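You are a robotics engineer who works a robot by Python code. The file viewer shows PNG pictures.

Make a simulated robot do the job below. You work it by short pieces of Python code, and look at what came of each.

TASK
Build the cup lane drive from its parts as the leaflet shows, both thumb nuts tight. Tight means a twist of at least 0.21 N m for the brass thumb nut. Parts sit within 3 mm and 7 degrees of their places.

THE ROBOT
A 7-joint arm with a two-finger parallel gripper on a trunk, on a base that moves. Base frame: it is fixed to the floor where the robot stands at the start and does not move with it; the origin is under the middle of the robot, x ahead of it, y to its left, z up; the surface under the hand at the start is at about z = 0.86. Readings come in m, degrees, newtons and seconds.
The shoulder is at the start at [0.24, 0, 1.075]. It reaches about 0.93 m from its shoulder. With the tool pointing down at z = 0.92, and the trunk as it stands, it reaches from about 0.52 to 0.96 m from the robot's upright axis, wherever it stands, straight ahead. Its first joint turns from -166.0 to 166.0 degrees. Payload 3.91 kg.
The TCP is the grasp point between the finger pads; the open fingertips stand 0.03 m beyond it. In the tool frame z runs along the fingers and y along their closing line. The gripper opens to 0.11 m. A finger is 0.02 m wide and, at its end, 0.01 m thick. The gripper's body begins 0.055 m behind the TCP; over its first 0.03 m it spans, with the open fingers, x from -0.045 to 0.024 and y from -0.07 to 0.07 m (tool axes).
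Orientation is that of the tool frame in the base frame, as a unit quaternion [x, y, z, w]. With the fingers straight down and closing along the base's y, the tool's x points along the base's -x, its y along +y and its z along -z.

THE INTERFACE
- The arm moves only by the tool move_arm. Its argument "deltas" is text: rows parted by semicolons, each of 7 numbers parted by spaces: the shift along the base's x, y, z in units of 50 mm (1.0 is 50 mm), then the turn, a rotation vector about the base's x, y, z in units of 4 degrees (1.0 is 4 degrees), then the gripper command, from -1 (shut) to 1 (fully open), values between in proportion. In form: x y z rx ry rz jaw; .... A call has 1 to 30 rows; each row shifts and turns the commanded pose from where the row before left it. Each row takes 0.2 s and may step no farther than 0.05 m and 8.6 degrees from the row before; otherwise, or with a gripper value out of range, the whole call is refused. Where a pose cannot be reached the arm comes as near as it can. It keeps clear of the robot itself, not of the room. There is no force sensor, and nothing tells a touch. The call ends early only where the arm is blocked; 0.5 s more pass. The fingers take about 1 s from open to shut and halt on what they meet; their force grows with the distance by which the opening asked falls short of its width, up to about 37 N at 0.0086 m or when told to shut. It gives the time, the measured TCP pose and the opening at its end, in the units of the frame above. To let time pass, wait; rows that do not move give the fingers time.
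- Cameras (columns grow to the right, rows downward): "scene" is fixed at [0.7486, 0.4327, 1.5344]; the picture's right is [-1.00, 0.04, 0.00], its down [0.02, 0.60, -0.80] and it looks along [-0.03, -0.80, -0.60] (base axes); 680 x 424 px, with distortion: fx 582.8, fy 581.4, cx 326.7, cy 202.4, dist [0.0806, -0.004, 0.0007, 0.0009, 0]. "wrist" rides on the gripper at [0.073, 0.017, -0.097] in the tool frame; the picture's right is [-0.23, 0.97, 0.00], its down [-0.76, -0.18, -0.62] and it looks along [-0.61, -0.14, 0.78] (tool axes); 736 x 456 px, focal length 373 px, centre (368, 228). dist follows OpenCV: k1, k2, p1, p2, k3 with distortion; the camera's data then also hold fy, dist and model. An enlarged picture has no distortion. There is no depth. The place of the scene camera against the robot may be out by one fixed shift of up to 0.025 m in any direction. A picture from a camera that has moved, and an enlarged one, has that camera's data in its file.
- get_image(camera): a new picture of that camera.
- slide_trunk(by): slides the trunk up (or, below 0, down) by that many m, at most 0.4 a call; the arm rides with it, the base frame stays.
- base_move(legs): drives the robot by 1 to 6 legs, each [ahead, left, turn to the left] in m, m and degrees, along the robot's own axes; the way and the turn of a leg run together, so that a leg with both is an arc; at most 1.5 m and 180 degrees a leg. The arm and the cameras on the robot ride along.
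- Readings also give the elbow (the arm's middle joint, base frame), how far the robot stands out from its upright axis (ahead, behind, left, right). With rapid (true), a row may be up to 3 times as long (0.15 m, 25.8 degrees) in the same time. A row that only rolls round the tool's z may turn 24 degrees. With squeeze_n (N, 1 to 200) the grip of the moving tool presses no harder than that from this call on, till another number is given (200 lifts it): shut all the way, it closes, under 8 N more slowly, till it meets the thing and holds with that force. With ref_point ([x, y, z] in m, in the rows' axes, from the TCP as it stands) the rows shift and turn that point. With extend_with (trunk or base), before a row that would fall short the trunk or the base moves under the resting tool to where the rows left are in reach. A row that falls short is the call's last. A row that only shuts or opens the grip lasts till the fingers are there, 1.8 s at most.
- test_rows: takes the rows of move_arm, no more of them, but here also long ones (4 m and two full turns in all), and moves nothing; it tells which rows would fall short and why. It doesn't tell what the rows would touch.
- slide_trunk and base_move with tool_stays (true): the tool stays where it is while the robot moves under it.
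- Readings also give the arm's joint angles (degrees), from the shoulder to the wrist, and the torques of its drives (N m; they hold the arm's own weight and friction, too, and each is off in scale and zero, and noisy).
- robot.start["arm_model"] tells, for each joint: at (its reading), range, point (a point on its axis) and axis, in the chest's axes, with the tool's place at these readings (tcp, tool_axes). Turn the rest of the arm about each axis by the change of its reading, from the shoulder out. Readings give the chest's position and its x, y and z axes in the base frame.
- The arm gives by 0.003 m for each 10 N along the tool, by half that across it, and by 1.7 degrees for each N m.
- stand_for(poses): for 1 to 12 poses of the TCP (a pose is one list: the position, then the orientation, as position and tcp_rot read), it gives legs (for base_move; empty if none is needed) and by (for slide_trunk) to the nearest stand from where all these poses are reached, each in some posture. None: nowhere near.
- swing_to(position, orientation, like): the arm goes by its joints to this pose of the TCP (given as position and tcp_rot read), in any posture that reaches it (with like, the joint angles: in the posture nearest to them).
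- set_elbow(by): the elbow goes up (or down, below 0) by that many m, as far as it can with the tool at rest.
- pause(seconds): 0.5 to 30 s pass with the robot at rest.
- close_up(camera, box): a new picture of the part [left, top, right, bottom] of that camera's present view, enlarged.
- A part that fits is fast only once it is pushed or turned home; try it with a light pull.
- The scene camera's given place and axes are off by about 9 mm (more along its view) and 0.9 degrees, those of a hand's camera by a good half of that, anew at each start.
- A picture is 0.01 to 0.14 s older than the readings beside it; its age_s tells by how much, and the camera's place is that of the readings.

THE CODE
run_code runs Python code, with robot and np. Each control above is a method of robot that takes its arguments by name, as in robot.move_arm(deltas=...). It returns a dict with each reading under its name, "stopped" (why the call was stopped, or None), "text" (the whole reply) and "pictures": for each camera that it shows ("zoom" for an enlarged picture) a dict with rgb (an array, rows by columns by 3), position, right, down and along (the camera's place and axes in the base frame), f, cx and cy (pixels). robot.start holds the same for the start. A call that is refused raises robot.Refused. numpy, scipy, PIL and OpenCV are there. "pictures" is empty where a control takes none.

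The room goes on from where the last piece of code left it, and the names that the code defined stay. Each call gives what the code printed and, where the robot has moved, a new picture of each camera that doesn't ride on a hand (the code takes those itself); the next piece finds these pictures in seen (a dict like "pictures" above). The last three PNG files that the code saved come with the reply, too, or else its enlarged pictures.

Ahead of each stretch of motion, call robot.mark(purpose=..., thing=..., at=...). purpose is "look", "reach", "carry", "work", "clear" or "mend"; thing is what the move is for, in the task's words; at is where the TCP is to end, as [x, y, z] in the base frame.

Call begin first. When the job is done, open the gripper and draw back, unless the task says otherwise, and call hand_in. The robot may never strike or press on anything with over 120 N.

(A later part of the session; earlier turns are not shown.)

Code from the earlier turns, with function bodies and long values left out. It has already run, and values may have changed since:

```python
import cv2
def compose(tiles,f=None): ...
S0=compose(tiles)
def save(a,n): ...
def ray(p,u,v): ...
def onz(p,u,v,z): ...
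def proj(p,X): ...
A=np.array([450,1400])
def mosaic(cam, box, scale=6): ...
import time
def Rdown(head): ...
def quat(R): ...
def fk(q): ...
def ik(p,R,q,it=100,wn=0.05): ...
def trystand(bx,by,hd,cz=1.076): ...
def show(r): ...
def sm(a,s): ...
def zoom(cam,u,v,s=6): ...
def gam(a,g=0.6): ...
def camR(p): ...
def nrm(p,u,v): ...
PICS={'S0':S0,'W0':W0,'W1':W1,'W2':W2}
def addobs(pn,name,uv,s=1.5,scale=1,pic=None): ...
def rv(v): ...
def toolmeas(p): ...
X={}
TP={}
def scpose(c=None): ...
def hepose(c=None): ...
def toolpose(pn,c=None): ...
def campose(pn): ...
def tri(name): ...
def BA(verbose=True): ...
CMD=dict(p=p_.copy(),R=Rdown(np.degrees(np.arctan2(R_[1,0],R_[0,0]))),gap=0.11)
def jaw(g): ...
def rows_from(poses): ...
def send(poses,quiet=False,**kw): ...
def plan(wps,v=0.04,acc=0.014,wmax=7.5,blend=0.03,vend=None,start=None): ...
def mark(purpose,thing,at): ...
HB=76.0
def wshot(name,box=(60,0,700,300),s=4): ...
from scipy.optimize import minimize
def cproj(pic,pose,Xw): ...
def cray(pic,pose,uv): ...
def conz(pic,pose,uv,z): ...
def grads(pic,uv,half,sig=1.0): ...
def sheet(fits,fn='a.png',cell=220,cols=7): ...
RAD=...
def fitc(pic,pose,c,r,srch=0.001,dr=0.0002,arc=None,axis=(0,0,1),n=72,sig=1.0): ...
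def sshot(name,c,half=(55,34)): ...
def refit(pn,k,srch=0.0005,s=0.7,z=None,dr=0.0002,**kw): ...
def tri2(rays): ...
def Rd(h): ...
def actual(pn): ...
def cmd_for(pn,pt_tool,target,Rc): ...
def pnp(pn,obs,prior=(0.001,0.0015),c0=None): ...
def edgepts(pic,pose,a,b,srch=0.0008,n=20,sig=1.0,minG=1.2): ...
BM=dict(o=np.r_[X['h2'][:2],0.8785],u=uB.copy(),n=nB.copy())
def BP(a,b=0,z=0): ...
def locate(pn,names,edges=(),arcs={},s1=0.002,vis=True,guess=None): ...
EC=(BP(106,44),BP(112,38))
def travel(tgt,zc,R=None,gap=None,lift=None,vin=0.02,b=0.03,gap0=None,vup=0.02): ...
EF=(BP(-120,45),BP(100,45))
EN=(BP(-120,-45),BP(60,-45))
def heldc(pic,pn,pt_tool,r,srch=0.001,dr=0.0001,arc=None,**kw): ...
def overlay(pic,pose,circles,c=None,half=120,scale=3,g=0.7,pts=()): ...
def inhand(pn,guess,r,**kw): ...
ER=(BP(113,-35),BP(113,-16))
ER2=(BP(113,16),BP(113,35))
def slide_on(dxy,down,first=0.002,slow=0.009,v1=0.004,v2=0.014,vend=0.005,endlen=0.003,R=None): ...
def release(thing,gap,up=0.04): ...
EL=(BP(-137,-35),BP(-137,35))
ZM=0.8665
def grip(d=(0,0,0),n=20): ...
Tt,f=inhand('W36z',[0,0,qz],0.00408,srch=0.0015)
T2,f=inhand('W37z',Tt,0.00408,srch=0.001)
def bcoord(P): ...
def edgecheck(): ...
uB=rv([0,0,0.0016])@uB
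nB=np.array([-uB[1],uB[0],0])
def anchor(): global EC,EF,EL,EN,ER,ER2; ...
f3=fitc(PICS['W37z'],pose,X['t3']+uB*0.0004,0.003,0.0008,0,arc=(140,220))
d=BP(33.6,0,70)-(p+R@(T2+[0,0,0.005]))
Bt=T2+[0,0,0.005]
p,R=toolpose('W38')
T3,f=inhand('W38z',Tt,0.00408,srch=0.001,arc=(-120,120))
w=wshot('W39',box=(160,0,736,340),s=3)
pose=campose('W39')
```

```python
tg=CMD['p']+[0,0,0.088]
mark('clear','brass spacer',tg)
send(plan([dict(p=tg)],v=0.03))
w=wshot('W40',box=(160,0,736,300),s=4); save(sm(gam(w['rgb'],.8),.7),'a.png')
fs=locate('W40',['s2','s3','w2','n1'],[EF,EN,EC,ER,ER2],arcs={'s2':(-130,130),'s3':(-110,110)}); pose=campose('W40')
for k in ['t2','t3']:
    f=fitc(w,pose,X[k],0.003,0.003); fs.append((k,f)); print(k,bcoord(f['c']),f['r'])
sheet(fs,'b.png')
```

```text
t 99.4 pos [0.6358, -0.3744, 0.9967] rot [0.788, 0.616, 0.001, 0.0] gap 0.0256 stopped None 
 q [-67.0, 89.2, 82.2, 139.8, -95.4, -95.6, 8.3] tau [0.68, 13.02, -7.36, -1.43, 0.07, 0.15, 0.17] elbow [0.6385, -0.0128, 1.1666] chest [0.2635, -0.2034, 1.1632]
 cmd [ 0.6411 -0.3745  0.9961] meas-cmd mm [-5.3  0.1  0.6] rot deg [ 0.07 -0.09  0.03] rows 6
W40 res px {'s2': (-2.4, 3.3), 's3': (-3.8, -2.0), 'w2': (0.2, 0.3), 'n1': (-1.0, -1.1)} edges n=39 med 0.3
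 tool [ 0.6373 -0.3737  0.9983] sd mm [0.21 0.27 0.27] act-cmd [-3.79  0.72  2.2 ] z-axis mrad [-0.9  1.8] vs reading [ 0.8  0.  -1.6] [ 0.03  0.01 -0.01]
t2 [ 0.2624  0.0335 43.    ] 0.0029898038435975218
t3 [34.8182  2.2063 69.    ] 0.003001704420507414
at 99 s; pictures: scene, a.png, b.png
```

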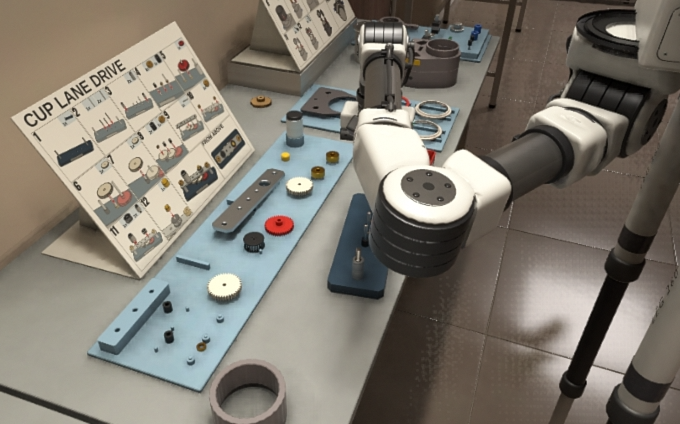

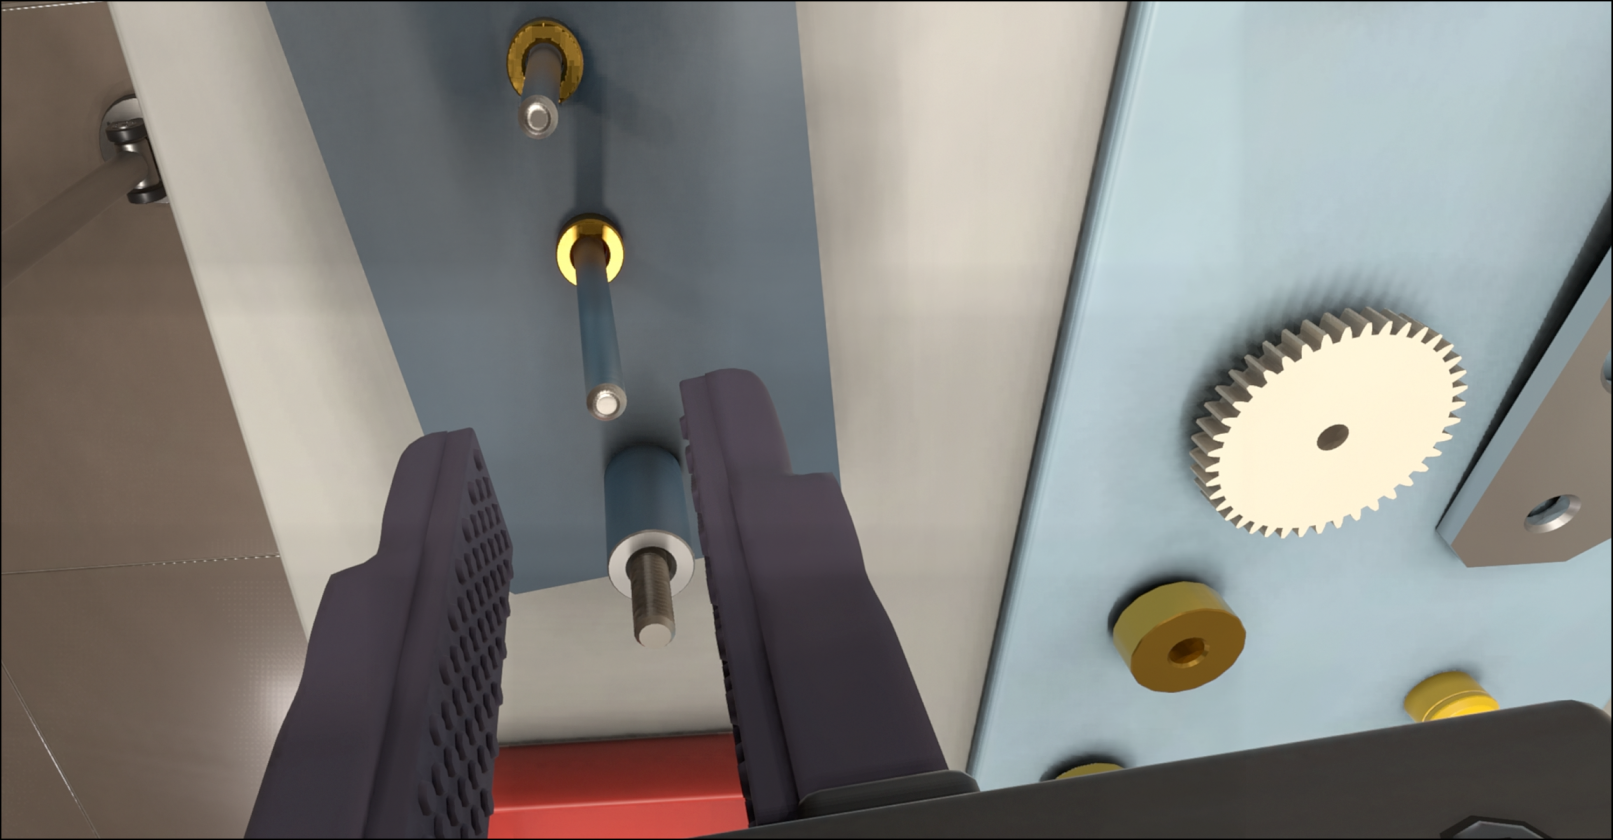

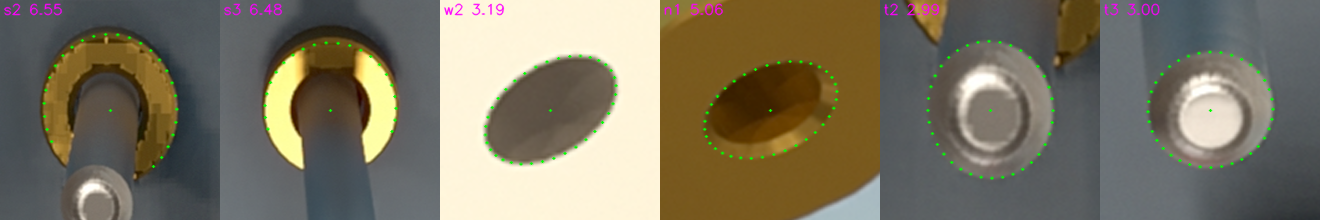

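```python
T3tip=f['c'].copy(); print(X['red'])
tgt=np.r_[X['red'][:2],ZM+0.002+0.03]-np.array([-3.0,0.6,1.2])/1e3
mark('reach','red gear',tgt)
send(plan([dict(p=np.r_[tgt[:2],0.975],gap=0.068,b=0.05),dict(p=tgt,v=0.018)]))
w=wshot('W41',box=(100,0,700,300),s=4); save(sm(w['rgb'],.68),'a.png')
s=sshot('S41',BP(0,0,30),(55,45)); save(gam(s['rgb']),'b.png')
```

```text
[ 0.8006 -0.3743  0.8833]
t 102.1 pos [0.8003, -0.3742, 0.8988] rot [0.788, 0.616, 0.002, 0.0] gap 0.0673 stopped None 
 q [-61.6, 82.5, 92.8, 110.6, -81.9, -90.0, 32.1] tau [0.92, 16.26, -9.43, 0.62, 0.11, 0.25, 0.13] elbow [0.6545, -0.0424, 1.1061] chest [0.2635, -0.204, 1.1581]
 cmd [ 0.8036 -0.3749  0.8973] meas-cmd mm [-3.3  0.7  1.5] rot deg [ 0.14 -0.18  0.03] rows 11
at 102 s; pictures: scene, a.png, b.png
```

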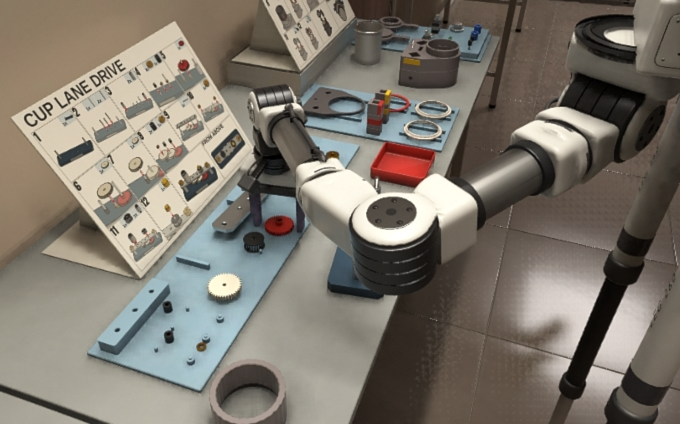

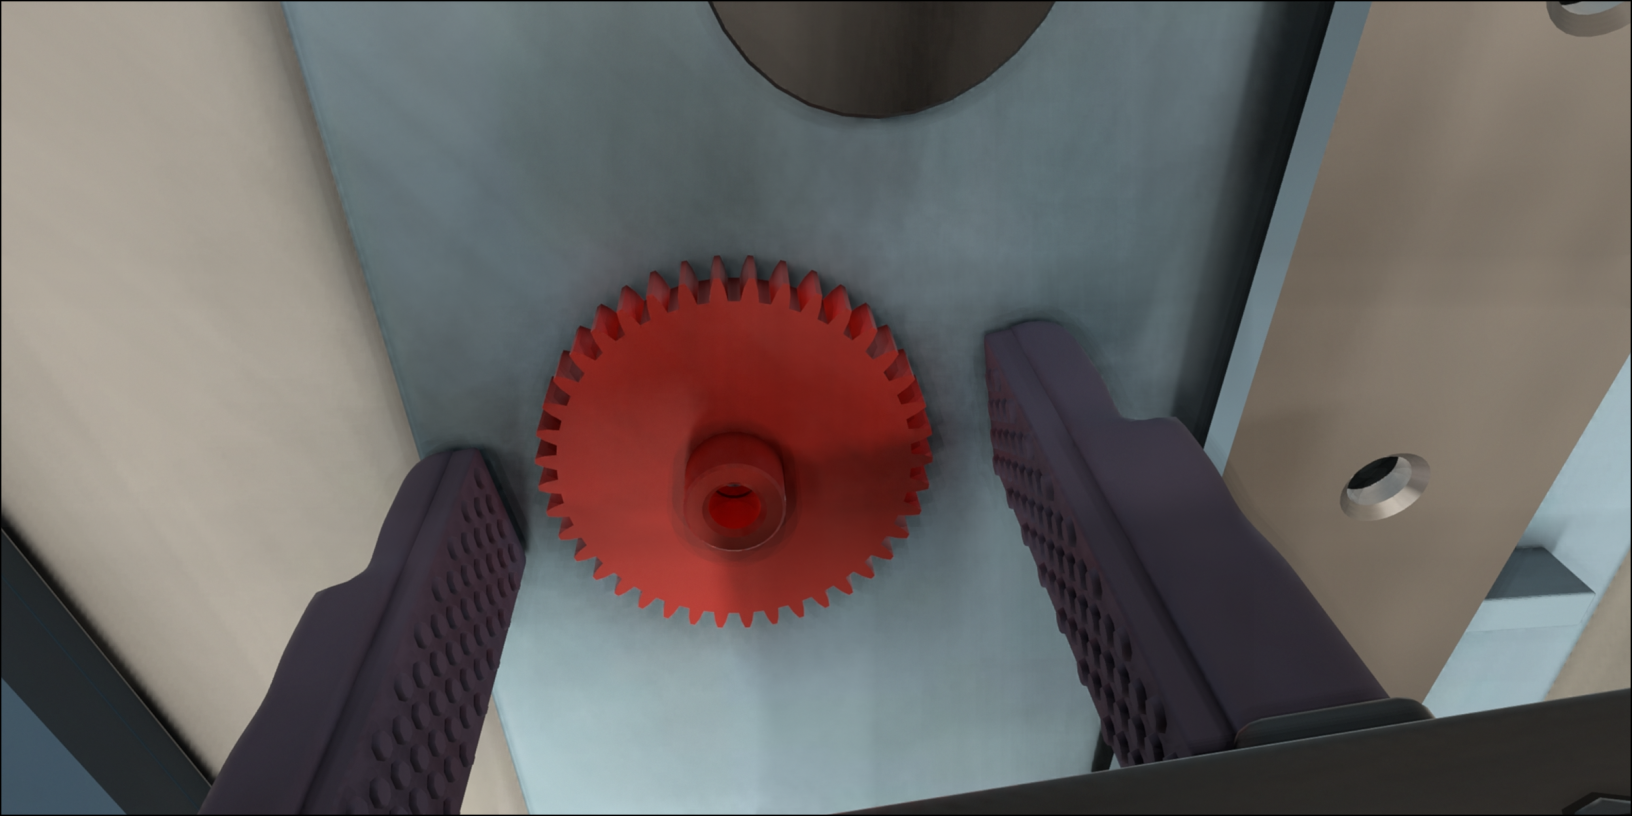

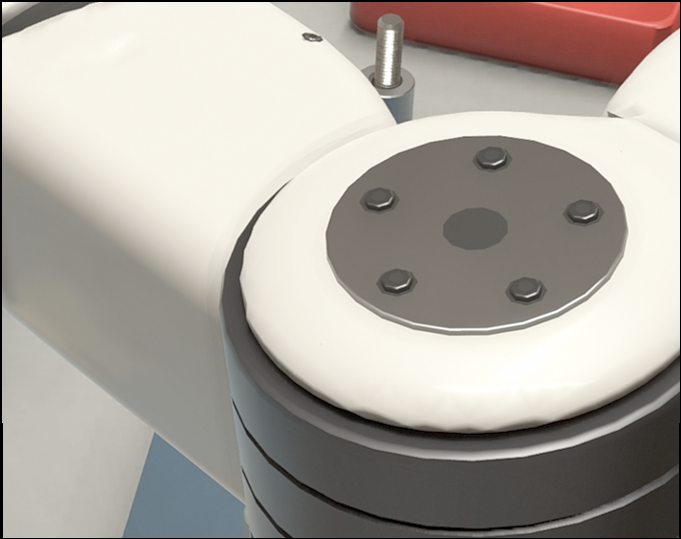

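```python
def polar(pic,pose,c,r0,r1,na=1440,nr=60,Rf=np.eye(3)):
    a=np.linspace(0,2*np.pi,na,endpoint=False);rr=np.linspace(r0,r1,nr)
    P=np.array(c)+rr[:,None,None]*(np.stack([np.cos(a),np.sin(a),0*a],-1)@Rf.T)[None]
    uv=cproj(pic,pose,P).astype(np.float32); return cv2.remap(pic['rgb'],uv[...,0],uv[...,1],cv2.INTER_LINEAR)
def nteeth(pic,pose,c,r):
    g=polar(pic,pose,c,r-0.0004,r+0.0004,nr=5).astype(float).mean(0)[:,0]; F=np.fft.rfft(g-g.mean()); k=np.argmax(abs(F[8:80]))+8; return k,np.degrees(-np.angle(F[k])/k)
c=conz(S0,scpose(),A+[871,302],X['w1'][2]); print('w1',nteeth(PICS['W3'],campose('W3'),X['w1'],0.0253),'w2',nteeth(PICS['W21'],campose('W21'),X['w2'],0.0253))
fr=fitc(w,campose('W41'),X['red'],0.00408,0.002,0.0002); fo=fitc(w,campose('W41'),fr['c'],0.0064,0.0005,0.0002); print(fr['c']-X['red'],fo['c']-X['red'])
print('red',nteeth(w,campose('W41'),fr['c']-[0,0,0.009],0.0253))
ims=[polar(w,campose('W41'),fr['c']-[0,0,0.009],0.022,0.028,1600,80),polar(PICS['W21'],campose('W21'),X['w2'],0.022,0.028,1600,80),polar(PICS['W3'],campose('W3'),X['w1'],0.022,0.028,1600,80)]
save(np.vstack(ims),'a.png')
save(sm(gam(S0['rgb'][530:680,1440:1660],.8),5),'b.png')
```

```text
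w1 (np.int64(40), np.float64(1.1714255591171787)) w2 (np.int64(40), np.float64(-0.3138732531116676))
[-0.0022 -0.0007  0.    ] [-0.0018 -0.0003  0.    ]
red (np.int64(40), np.float64(4.250730904470207))
at 102 s; pictures: a.png, b.png
```

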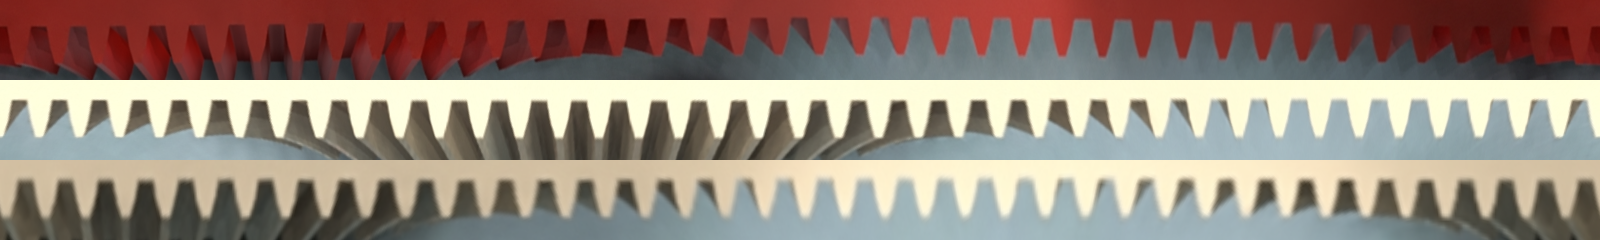

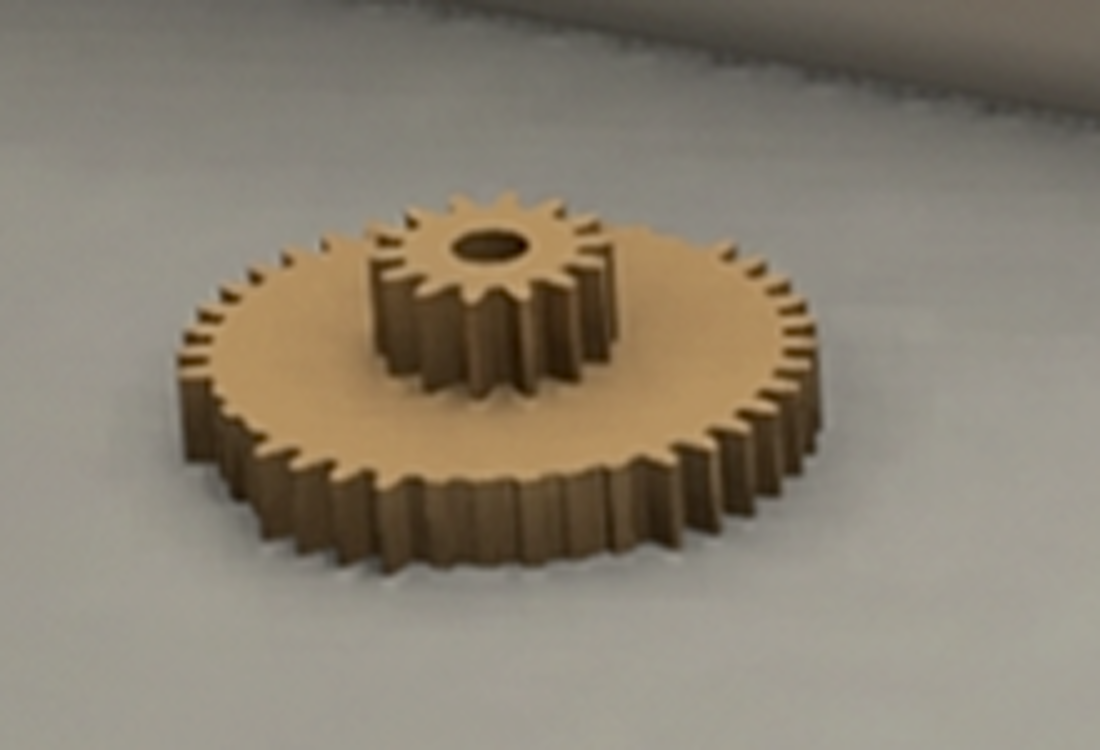

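```python
def gear_outline(N=40,m=1.25e-3):
    rp=N*m/2;rt=rp+m;rr=rp-1.25*m;pit=2*np.pi/N
    prof=[(rr,-.5),(rr,-.30),(rp,-.215),(rt,-.085),(rt,.085),(rp,.215),(rr,.30),(rr,.5)]
    P=[];T=[]
    for (r0,a0),(r1,a1) in zip(prof[:-1],prof[1:]):
        for t in (0.3,0.7):
            for k in range(N):
                f=lambda t:(r0+t*(r1-r0))*np.array([np.cos((k+a0+t*(a1-a0))*pit),np.sin((k+a0+t*(a1-a0))*pit),0])
                P.append(f(t));d=f(t+.01)-f(t);T.append(d/np.linalg.norm(d))
    return np.array(P),np.array(T)
GO=gear_outline()
def fitgear(pic,pose,c,Rf=np.eye(3),srch=0.002,freez=False,mask=None,go=None,N=40,sig=1.2):
    P,T=go or GO; c=np.array(c,float); sc=pic['f']/((c-pose[0])@pose[1][:,2]); uv=cproj(pic,pose,c)
    g=grads(pic,uv,0.032*sc*1.6,sig)
    def pts(x):
        Rz=Rf@rv([0,0,x[2]]); W=c+Rf@np.array([x[0],x[1],x[3]])+P@Rz.T; return W,T@Rz.T
    def score(x):
        W,Tw=pts(x)
        if mask is not None: k=mask(W); W=W[k];Tw=Tw[k]
        u=cproj(pic,pose,W);t=cproj(pic,pose,W+1e-5*Tw)-u;t/=np.linalg.norm(t,axis=1)[:,None]
        return np.sqrt(np.sqrt((g(u,np.c_[t[:,1],-t[:,0]])**2).sum(0))+.5).mean()
    st=max(0.00025,srch/8);xs=np.arange(-srch,srch+1e-9,st)
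    best=max(((score([a,b,ph,0]),a,b,ph) for a in xs for b in xs for ph in np.arange(12)/12*2*np.pi/N))
    S=np.array([1e-4,1e-4,0.004,2e-4]);x0=np.r_[best[1:],0];k=4 if freez else 3
    o=minimize(lambda y:-score(x0+np.r_[y,np.zeros(4-k)]*S),np.zeros(k),method='Nelder-Mead',options=dict(xatol=.02,fatol=1e-5,initial_simplex=np.vstack([np.zeros(k),np.eye(k)])))
    x=x0+np.r_[o.x,np.zeros(4-k)]*S; W,_=pts(x); cc=c+Rf@np.array([x[0],x[1],x[3]])
    return dict(c=cc,ph=np.degrees(x[2])%(360/N),score=-o.fun,pic=pic,uv=cproj(pic,pose,cc),pts=cproj(pic,pose,W),rpx=np.linalg.norm(P,axis=1).max()*sc*.8,r=x[3])
t=time.time()
gs=fitgear(S0,scpose(),X['red']-[0,0,0.009],srch=0.001); g27=fitgear(PICS['W25'],campose('W25'),X['red']-[0,0,0.009],srch=0.001)
Gc,e=tri2([(scpose()[0],cray(S0,scpose(),gs['uv'])),(campose('W25')[0],cray(PICS['W25'],campose('W25'),g27['uv']))]); print(Gc,e,gs['ph'],g27['ph'])
g=fitgear(w,campose('W41'),Gc,srch=0.003,freez=True); print(g['c'],g['ph'],g['score'],time.time()-t)
p,R=toolpose('W41'); q=R.T@(g['c']-p); print('in tool',q,'tool z by gear',Gc[2]+q[2])
sheet([('w',g),('s',gs),('w25',g27)],cell=550)
```

```text
[ 0.8006 -0.3743  0.8746] [np.float64(0.01), np.float64(0.01)] 4.281972871318074 4.280605191797021
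[ 0.799  -0.3744  0.8753] 4.264433429453994 4.006944201741064 4.8353447914123535
in tool [ 0.0001 -0.0007  0.0254] tool z by gear 0.9000322920722844
at 102 s; pictures: a.png
```

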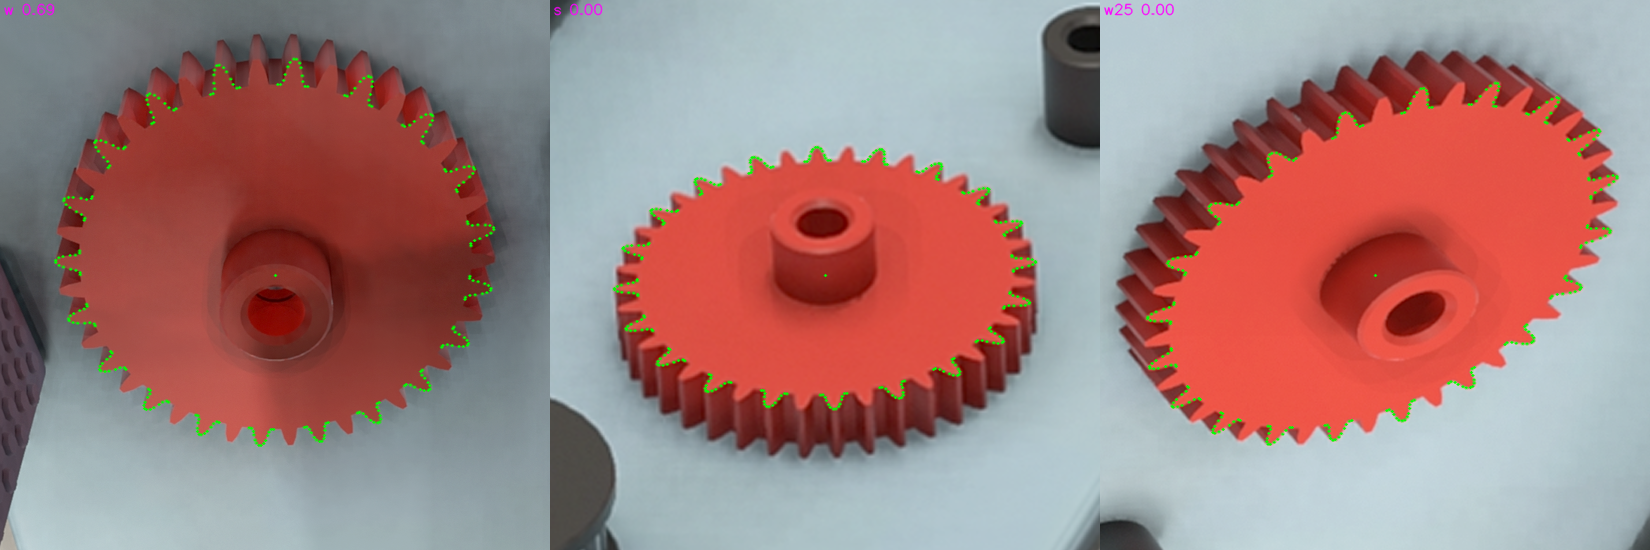

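```python
grip(R@np.r_[0,q[1],0]+[0,0,-0.002],20)
def gear_inhand(pn,guess,srch=0.0015):
    PICS[pn]=compose(mosaic('wrist',[255,60,500,260],4)); PICS[pn]['cmd']=dict(CMD); p,R=toolpose(pn)
    Rf=R@np.diag([1,-1,-1.])   # z up, x = tool x
    def mask(W): t=(W-p)@R; return (t[:,1]<0.021)&(t[:,1]>-0.024)
    g=fitgear(PICS[pn],campose(pn),p+R@np.array(guess),Rf,srch,freez=True,mask=mask); return R.T@(g['c']-p),g
Gt,g=gear_inhand('W42',[0,0,0.024]); print(Gt,g['ph'],g['score'])
Bt=Gt+[0,0,0.008]
OFFB=np.array([-3.3,0.7,2.2])/1e3
tip=np.r_[T3tip[:2],BP(0,0,70)[2]]
tgt=tip+[0,0,0.004]-Rd(HB)@Bt-OFFB
mark('carry','red gear',tgt-[0,0,0.069])
send(travel(tgt,1.005,R=Rd(HB),lift=0.025))
w=wshot('W43',box=(100,0,736,300),s=4); 
fs=locate('W43',['s2','w2'],[EF,EN,EC],arcs={'s2':(-130,130)}); p,R=toolpose('W43')
G2,g2=gear_inhand('W43z',Gt,0.0005); print(G2,g2['ph'])
d=tip-(p+R@(G2+[0,0,0.008])); print(d*1e3)
lean=lambda z:BP(33.6,0,z)+(T3tip-BP(33.6,0,69))*(z+7)/76
save(overlay(w,campose('W43'),[(lean(5),0.0065),(lean(20),0.003),(X['t2'],0.003)],c=lean(30),half=(500,400),scale=1.3),'a.png')
```

```text
t 103.8 pos [0.7992, -0.3747, 0.899] rot [0.788, 0.616, 0.001, 0.0] gap 0.0474 stopped None 
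 q [-61.8, 82.3, 92.9, 110.8, -81.8, -90.0, 32.1] tau [0.64, 15.3, -8.13, 0.25, 0.06, 0.21, 0.13] elbow [0.6544, -0.0452, 1.1081] chest [0.2633, -0.2039, 1.1581]
 cmd [ 0.8029 -0.3747  0.8953] meas-cmd mm [-3.7  0.   3.7] rot deg [ 0.07 -0.09  0.03] rows 3
[ 0.0003 -0.0003  0.0242] 8.868438718885367 4.114299210199158
t 106.4 pos [0.6387, -0.3759, 0.9832] rot [0.788, 0.616, 0.001, 0.0] gap 0.0474 stopped None 
 q [-66.6, 86.0, 84.0, 139.6, -92.0, -96.9, 8.4] tau [0.6, 12.63, -7.48, -0.46, 0.15, 0.26, 0.15] elbow [0.6392, -0.0188, 1.1428] chest [0.263, -0.2033, 1.1655]
 cmd [ 0.6428 -0.3759  0.9829] meas-cmd mm [-4.1  0.   0.3] rot deg [ 0.07 -0.09  0.03] rows 11
W43 res px {'s2': (-3.1, 0.7), 'w2': (-0.0, -0.5)} edges n=15 med 1.1
 tool [ 0.6387 -0.376   0.9846] sd mm [0.2  0.21 0.25] act-cmd [-4.09 -0.11  1.76] z-axis mrad [-0.4  0.7] vs reading [-0.  -0.5 -0. ] [0.03 0.02 0.08]
[ 0.0003 -0.0003  0.0242] 8.86510630129415
[ 0.8118  0.8014 -3.558 ]
at 106 s; pictures: scene, a.png
```

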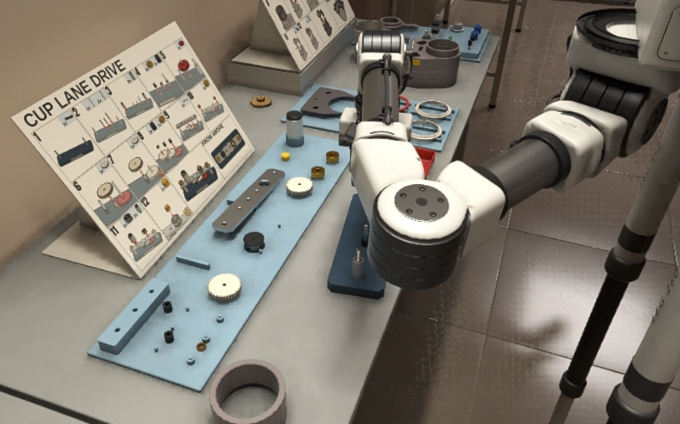

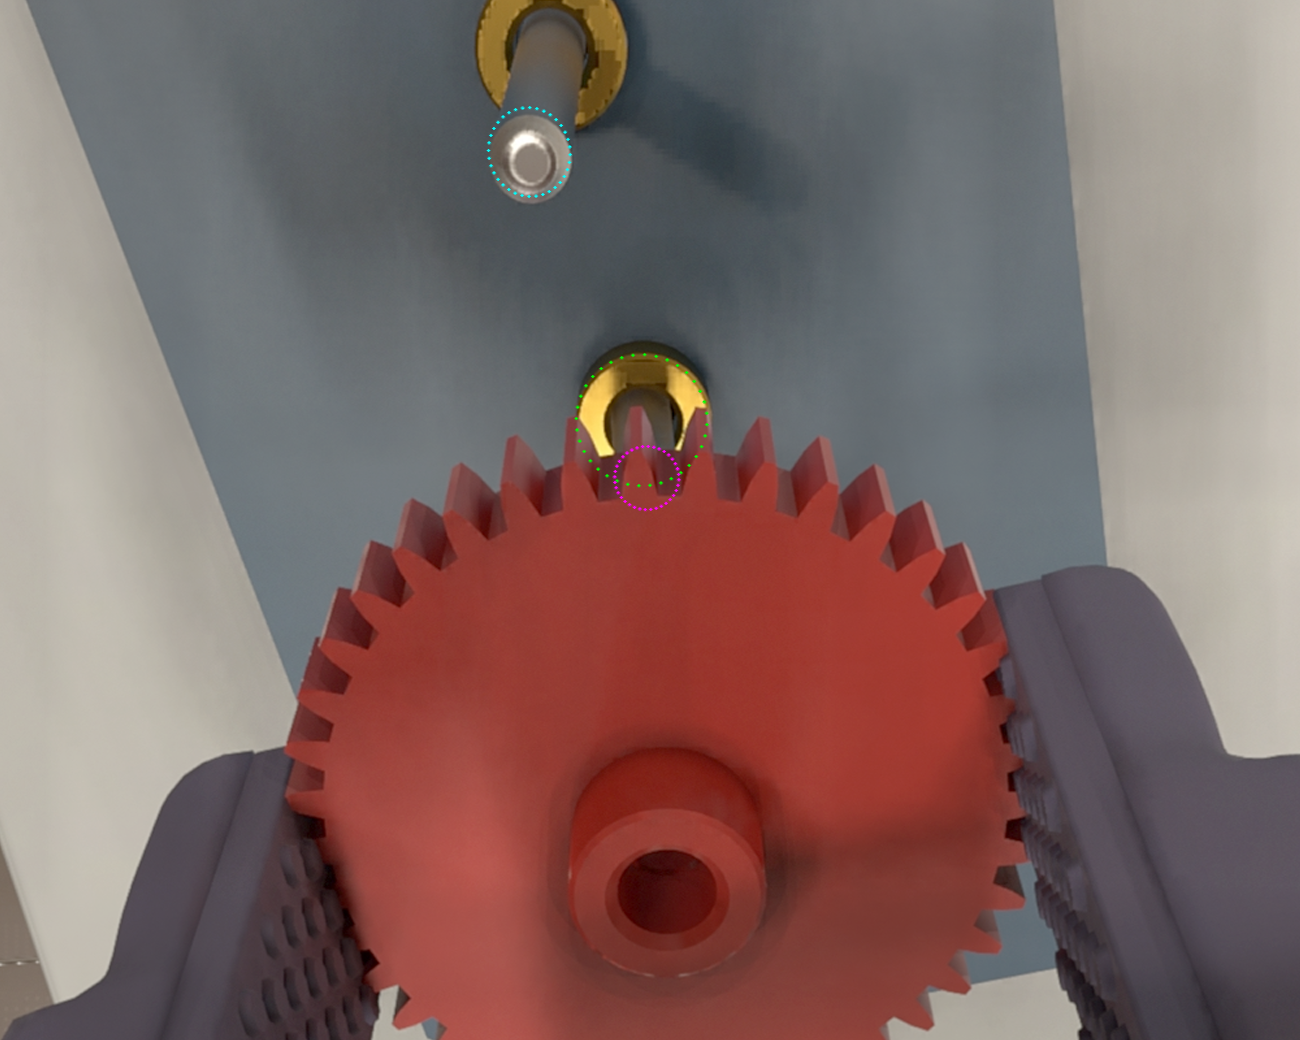

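```python
Bt=G2+[0,0,0.008]; B0=p+R@Bt; c0=CMD['p'].copy()
def at(P): return c0+(np.array(P)-B0)
ax=lambda z:BP(33.6,0,z)
wp=[dict(p=at(np.r_[tip[:2],B0[2]-0.0015]),b=0.001,v=0.003),dict(p=at(np.r_[tip[:2],tip[2]-0.004]),b=0.002,v=0.003),dict(p=at(ax(52)),b=0.004,v=0.007),dict(p=at(ax(8)),b=0,v=0.014),dict(p=at(ax(4.8)),v=0.005)]
ps=plan(wp,acc=0.005); print(len(ps))
send(ps)
w=wshot('W44',box=(100,0,736,300),s=3); save(sm(w['rgb'],.8),'a.png')
fs=locate('W44',['t2'],[EF,EN,EC]); p,R=toolpose('W44'); G3,g3=gear_inhand('W44z',Gt,0.0005); print(G3,g3['ph'],bcoord(p+R@(G3+[0,0,0.008])))
```

```text
11
t 109.0 pos [0.6393, -0.3736, 0.9136] rot [0.788, 0.616, 0.001, 0.0] gap 0.0474 stopped None 
 q [-68.2, 81.2, 95.6, 139.5, -80.1, -93.0, 9.9] tau [0.82, 12.84, -7.49, 0.72, 0.32, 0.2, 0.11] elbow [0.6294, -0.0135, 1.1087] chest [0.2629, -0.2033, 1.1655]
 cmd [ 0.6418 -0.3734  0.9141] meas-cmd mm [-2.5 -0.2 -0.5] rot deg [ 0.07 -0.09  0.03] rows 11
W44 res px {'t2': (0.4, -0.2)} edges n=21 med 0.3
 tool [ 0.6385 -0.3729  0.9166] sd mm [0.09 0.12 0.21] act-cmd [-3.24  0.5   2.49] z-axis mrad [-0.3 -0.8] vs reading [ 0.8 -0.3  0.9] [-0.02  0.04 -0.05]
[ 0.0004 -0.0003  0.0241] 8.85005079466043 [32.7798  0.7154  5.707 ]
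at 109 s; pictures: scene, a.png
```

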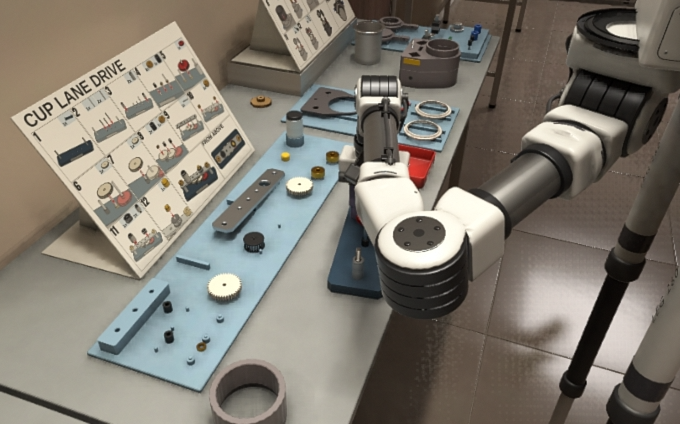

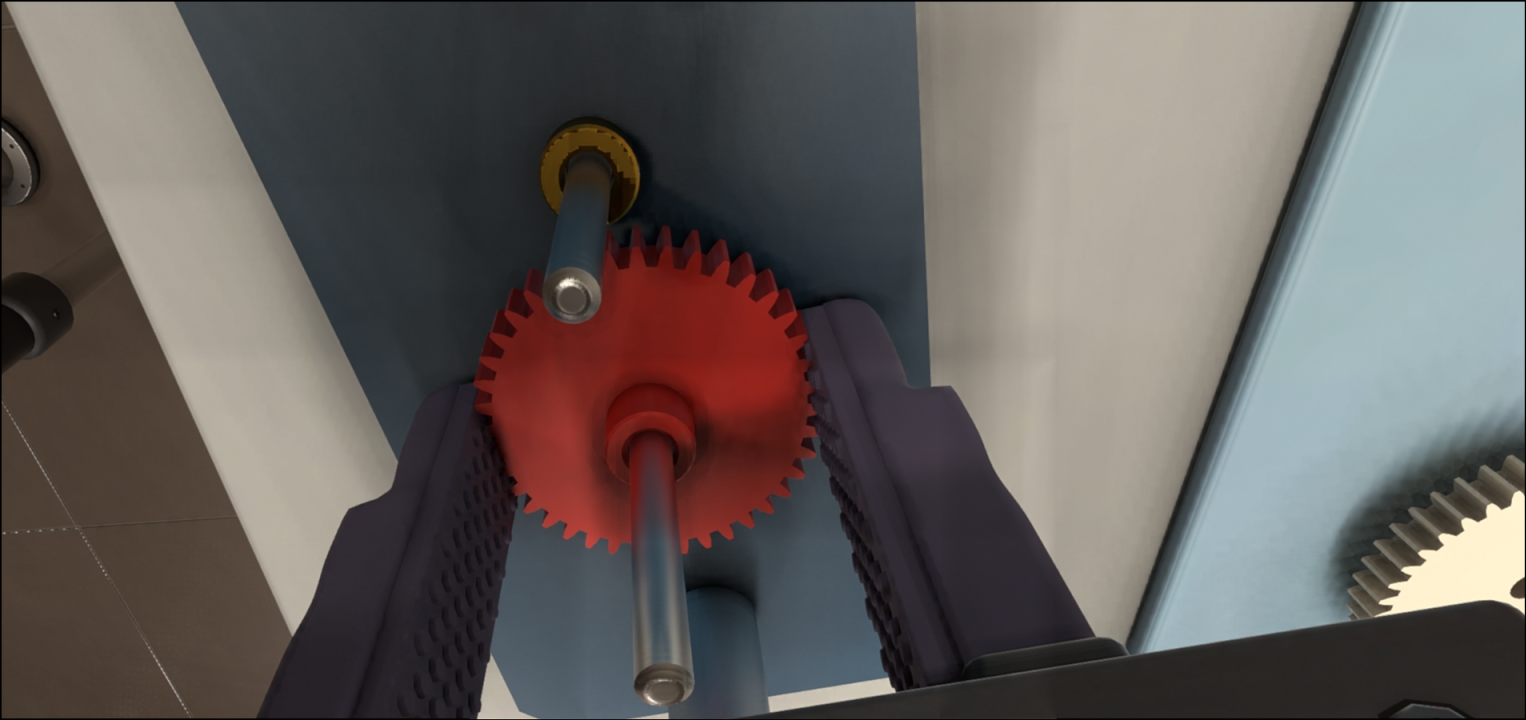

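```python
pp=CMD['p']+uB*0.0005-nB*0.0007-[0,0,0.0008]
send([(pp,CMD['R'],0.0)]*2,quiet=True)
release('red gear',0.066,0.075)
tg=CMD['p']+[0,0,0.074]
send(plan([dict(p=tg)],v=0.03))
w=wshot('W45',box=(160,0,736,300),s=4); save(sm(gam(w['rgb'],.8),.7),'a.png')
X['pR']=BP(88,0,36)
fs=locate('W45',['w2','n1','stR'],[EF,EN,EC,ER,ER2]); pose=campose('W45')
TIP={}
for k in ['t2','t3']:
    f=fitc(w,pose,X[k],0.003,0.003); fs.append((k,f)); print(k,bcoord(f['c']),f['r']); TIP[k]=f['c']
g=fitgear(w,pose,BP(33.6,0,13),srch=0.001,freez=True); print('red',bcoord(g['c']),g['ph']); fs.append(('g',g))
sheet(fs,'b.png')
```

```text
t 111.6 pos [0.638, -0.3745, 0.9877] rot [0.788, 0.616, 0.001, 0.0] gap 0.0655 stopped None 
 q [-66.7, 85.6, 81.6, 139.8, -93.5, -98.8, 8.3] tau [0.43, 13.25, -7.63, -1.08, 0.0, 0.09, 0.16] elbow [0.6385, -0.0182, 1.1334] chest [0.263, -0.2031, 1.1588]
 cmd [ 0.641  -0.3737  0.9873] meas-cmd mm [-3.  -0.8  0.4] rot deg [ 0.07 -0.09  0.03] rows 5
W45 res px {'w2': (0.0, 0.2), 'n1': (-2.2, -1.2), 'stR': (0.5, -0.3)} edges n=80 med 0.1
 tool [ 0.6382 -0.3737  0.9885] sd mm [0.24 0.28 0.25] act-cmd [-2.8   0.01  1.22] z-axis mrad [-0.4 -0.6] vs reading [ 0.4 -0.4 -1. ] [ 0.08  0.11 -0.  ]
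t2 [ 0.2776  0.1364 43.    ] 0.003007239786138298
t3 [32.1287  1.3863 69.    ] 0.0030106778905045965
red [33.225   0.5321 13.1471] 3.906476750580972
at 112 s; pictures: scene, a.png, b.png
```

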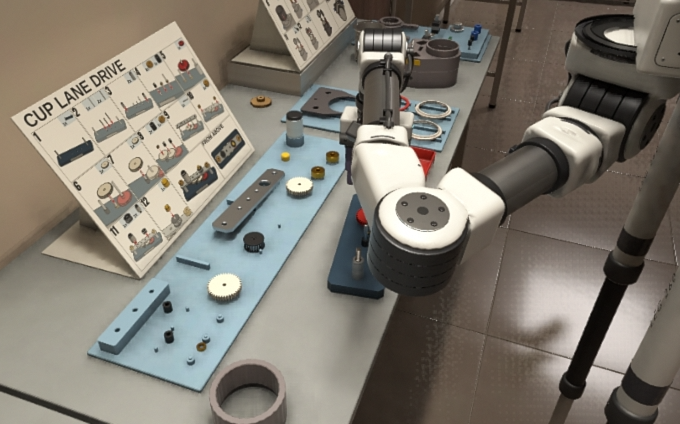

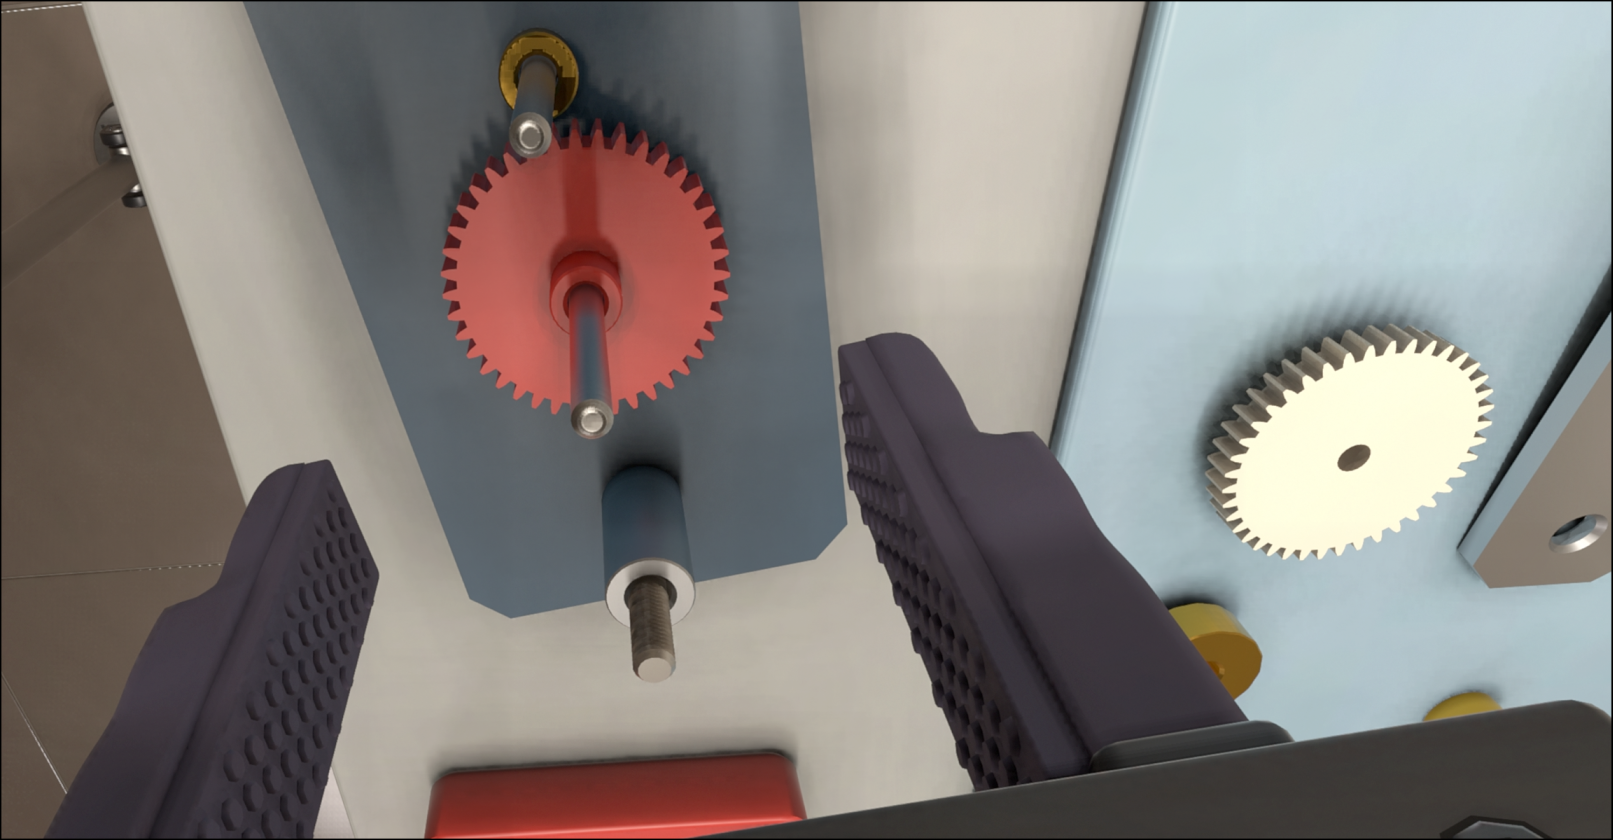

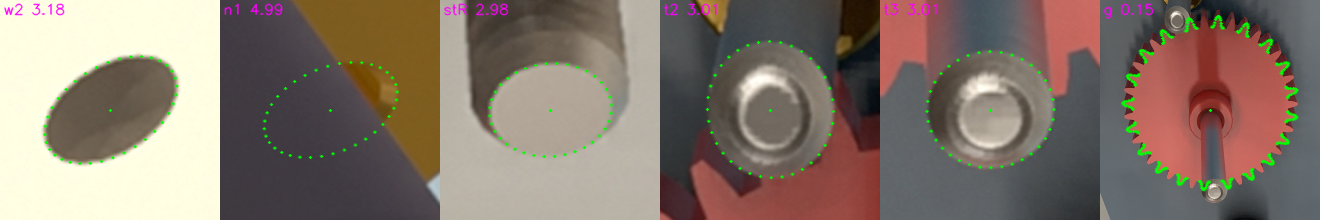

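```python
print(X['w2'],X['w1'])
tgt=np.r_[X['w2'][:2],0.8742+0.03]-np.array([-3.2,0.2,1.6])/1e3
mark('reach','white gear',tgt)
send(plan([dict(p=np.r_[tgt[:2],0.975],gap=0.062,b=0.05),dict(p=tgt,v=0.018)]))
w=wshot('W46',box=(100,0,736,300),s=4); save(sm(w['rgb'],.65),'a.png')
Gt,g=gear_inhand('W46z',[0,0,0.0205],0.002); print(Gt,g['ph'],g['score'])
```

```text
[ 0.765  -0.484   0.8835] [ 0.879  -0.2153  0.8839]
t 114.2 pos [0.7641, -0.4844, 0.9034] rot [0.788, 0.616, 0.001, -0.001] gap 0.0626 stopped None 
 q [-46.3, 84.1, 91.5, 108.6, -83.8, -90.6, 19.0] tau [0.43, 16.19, -9.6, 0.6, 0.24, 0.3, 0.16] elbow [0.6953, -0.1288, 1.1089] chest [0.2627, -0.203, 1.1475]
 cmd [ 0.7682 -0.4842  0.9026] meas-cmd mm [-4.1 -0.2  0.8] rot deg [ 0.16 -0.02  0.03] rows 11
[0.0004 0.0004 0.0209] 4.628394874019111 4.444943833343739
at 114 s; pictures: scene, a.png
```

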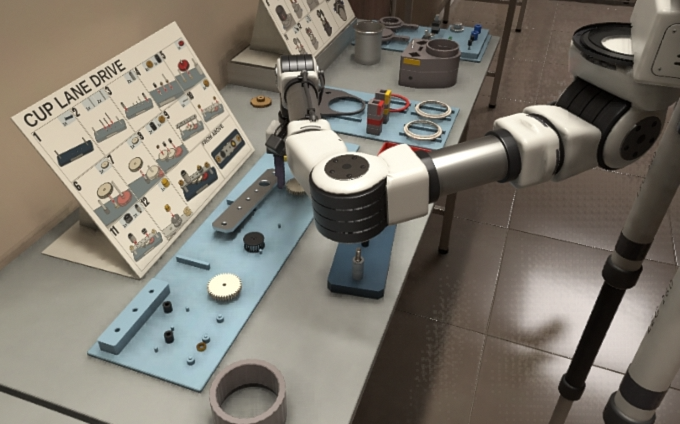

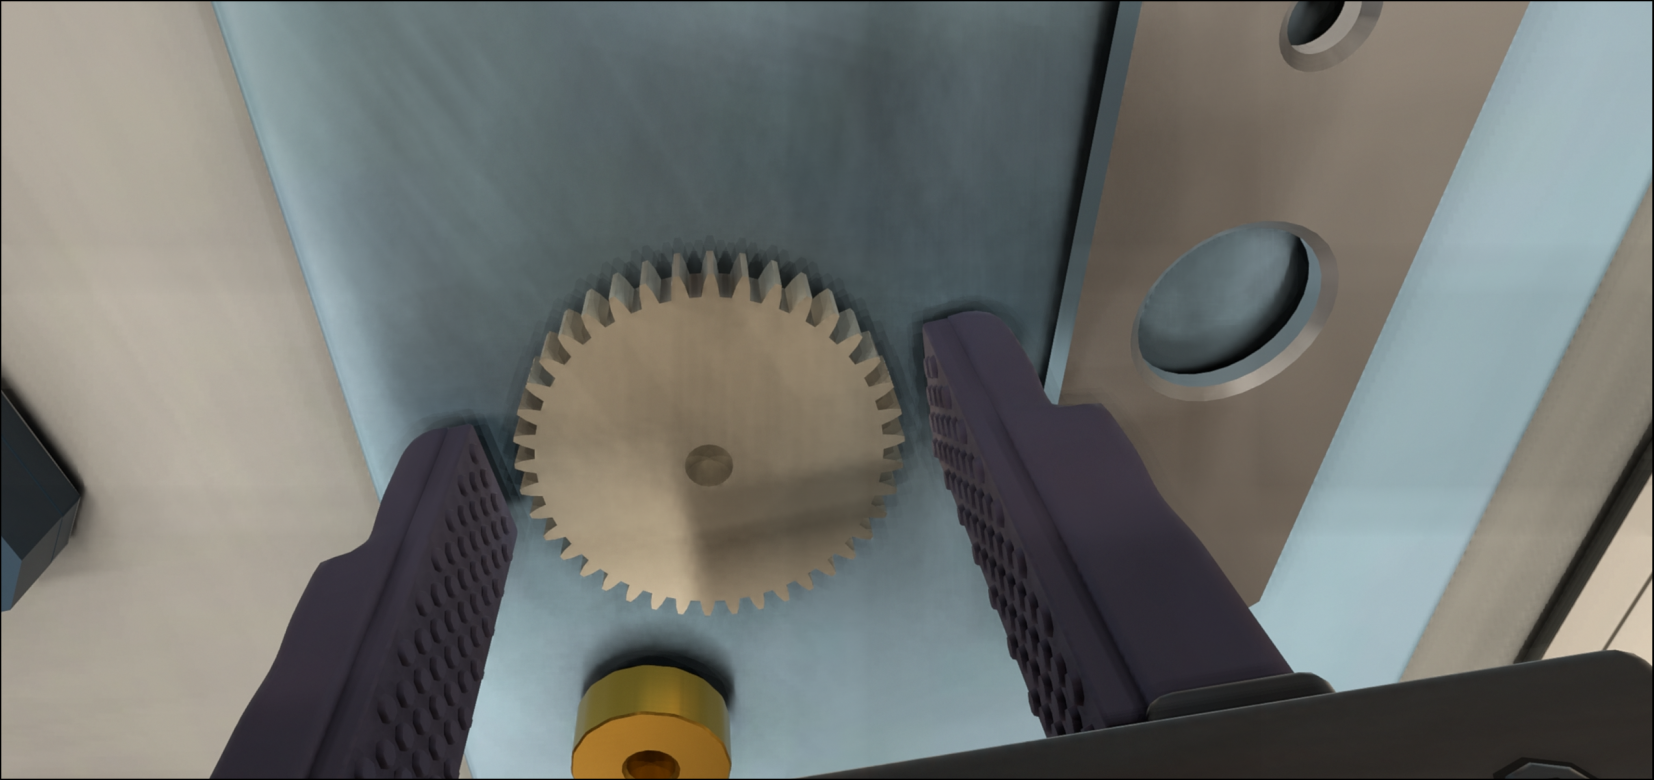

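```python
p,R=toolpose('W46z'); grip(R@np.r_[0,Gt[1]+0.0003,0],20)
Gt,g=gear_inhand('W47',[0,0,0.021]); print(Gt,g['ph'],g['score'])
HG=0.017
Bt=Gt+[0,0,HG]
OFFB=np.array([-3.2,0.4,2.0])/1e3
tip=np.r_[TIP['t2'][:2],BP(0,0,44)[2]]
tgt=tip+[0,0,0.0035]-Rd(HB)@Bt-OFFB
mark('carry','white gear',tgt-[0,0,0.042])
send(travel(tgt,1.003,R=Rd(HB),lift=0.02,b=0.022,vin=0.012))
w=wshot('W48',box=(100,0,736,300),s=4); save(sm(w['rgb'],.65),'a.png')
X['k1']=BP(-33.6,0,14);RAD['k1']=6.4
fs=locate('W48',['k1'],[EF,EN,EC,ER2],arcs={'k1':(-130,130)}); p,R=toolpose('W48')
G2,g2=gear_inhand('W48z',Gt,0.0005); print(G2,g2['ph'])
d=tip-(p+R@(G2+[0,0,HG])); print(d*1e3)
f=fitc(w,campose('W48'),X['t1'],0.003,0.002); print('t1',bcoord(f['c']))
s=sshot('S48',BP(0,0,44),(55,34))
save(overlay(s,scpose(),[(p+R@G2,0.00313),(p+R@G2,0.02625),(tip-[0,0,0.001],0.003),(f['c'],0.003),(tip-[0,0,0.015],0.003)],c=BP(0,0,40),half=(150,130),scale=3),'b.png')
```

```text
t 115.8 pos [0.7649, -0.4843, 0.9035] rot [0.788, 0.616, 0.001, -0.001] gap 0.0482 stopped None 
 q [-46.4, 84.1, 91.5, 108.5, -83.8, -90.7, 19.2] tau [1.26, 15.97, -9.3, 0.34, 0.15, 0.23, 0.14] elbow [0.6991, -0.1292, 1.1086] chest [0.2628, -0.2031, 1.1474]
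 cmd [ 0.7689 -0.4843  0.9026] meas-cmd mm [-4.   0.   0.9] rot deg [ 0.16 -0.02  0.03] rows 2
[ 0.0002 -0.0003  0.0206] 4.667550228099345 4.218892841706278
t 119.0 pos [0.645, -0.3414, 0.9615] rot [0.787, 0.616, -0.001, 0.0] gap 0.048 stopped None 
 q [-74.0, 89.0, 86.3, 140.9, -92.3, -93.2, 14.3] tau [1.1, 12.83, -7.58, -0.55, 0.12, 0.19, 0.18] elbow [0.6087, 0.0185, 1.1453] chest [0.2623, -0.2025, 1.1496]
 cmd [ 0.649  -0.3415  0.9619] meas-cmd mm [-4.   0.1 -0.4] rot deg [-0.07  0.09  0.1 ] rows 14
W48 res px {'k1': (1.4, -0.8)} edges n=47 med 0.2
 tool [ 0.6459 -0.3401  0.9634] sd mm [0.18 0.24 0.31] act-cmd [-3.17  1.34  1.44] z-axis mrad [-0.2 -1. ] vs reading [-0.3  0.9  0.9] [-0.16  0.03 -0.07]
[ 0.0008 -0.0006  0.0208] 5.325115995777683
[ 0.0967 -1.5039 -2.7538]
t1 [-34.0415   0.0384  43.    ]
at 119 s; pictures: scene, a.png, b.png
```

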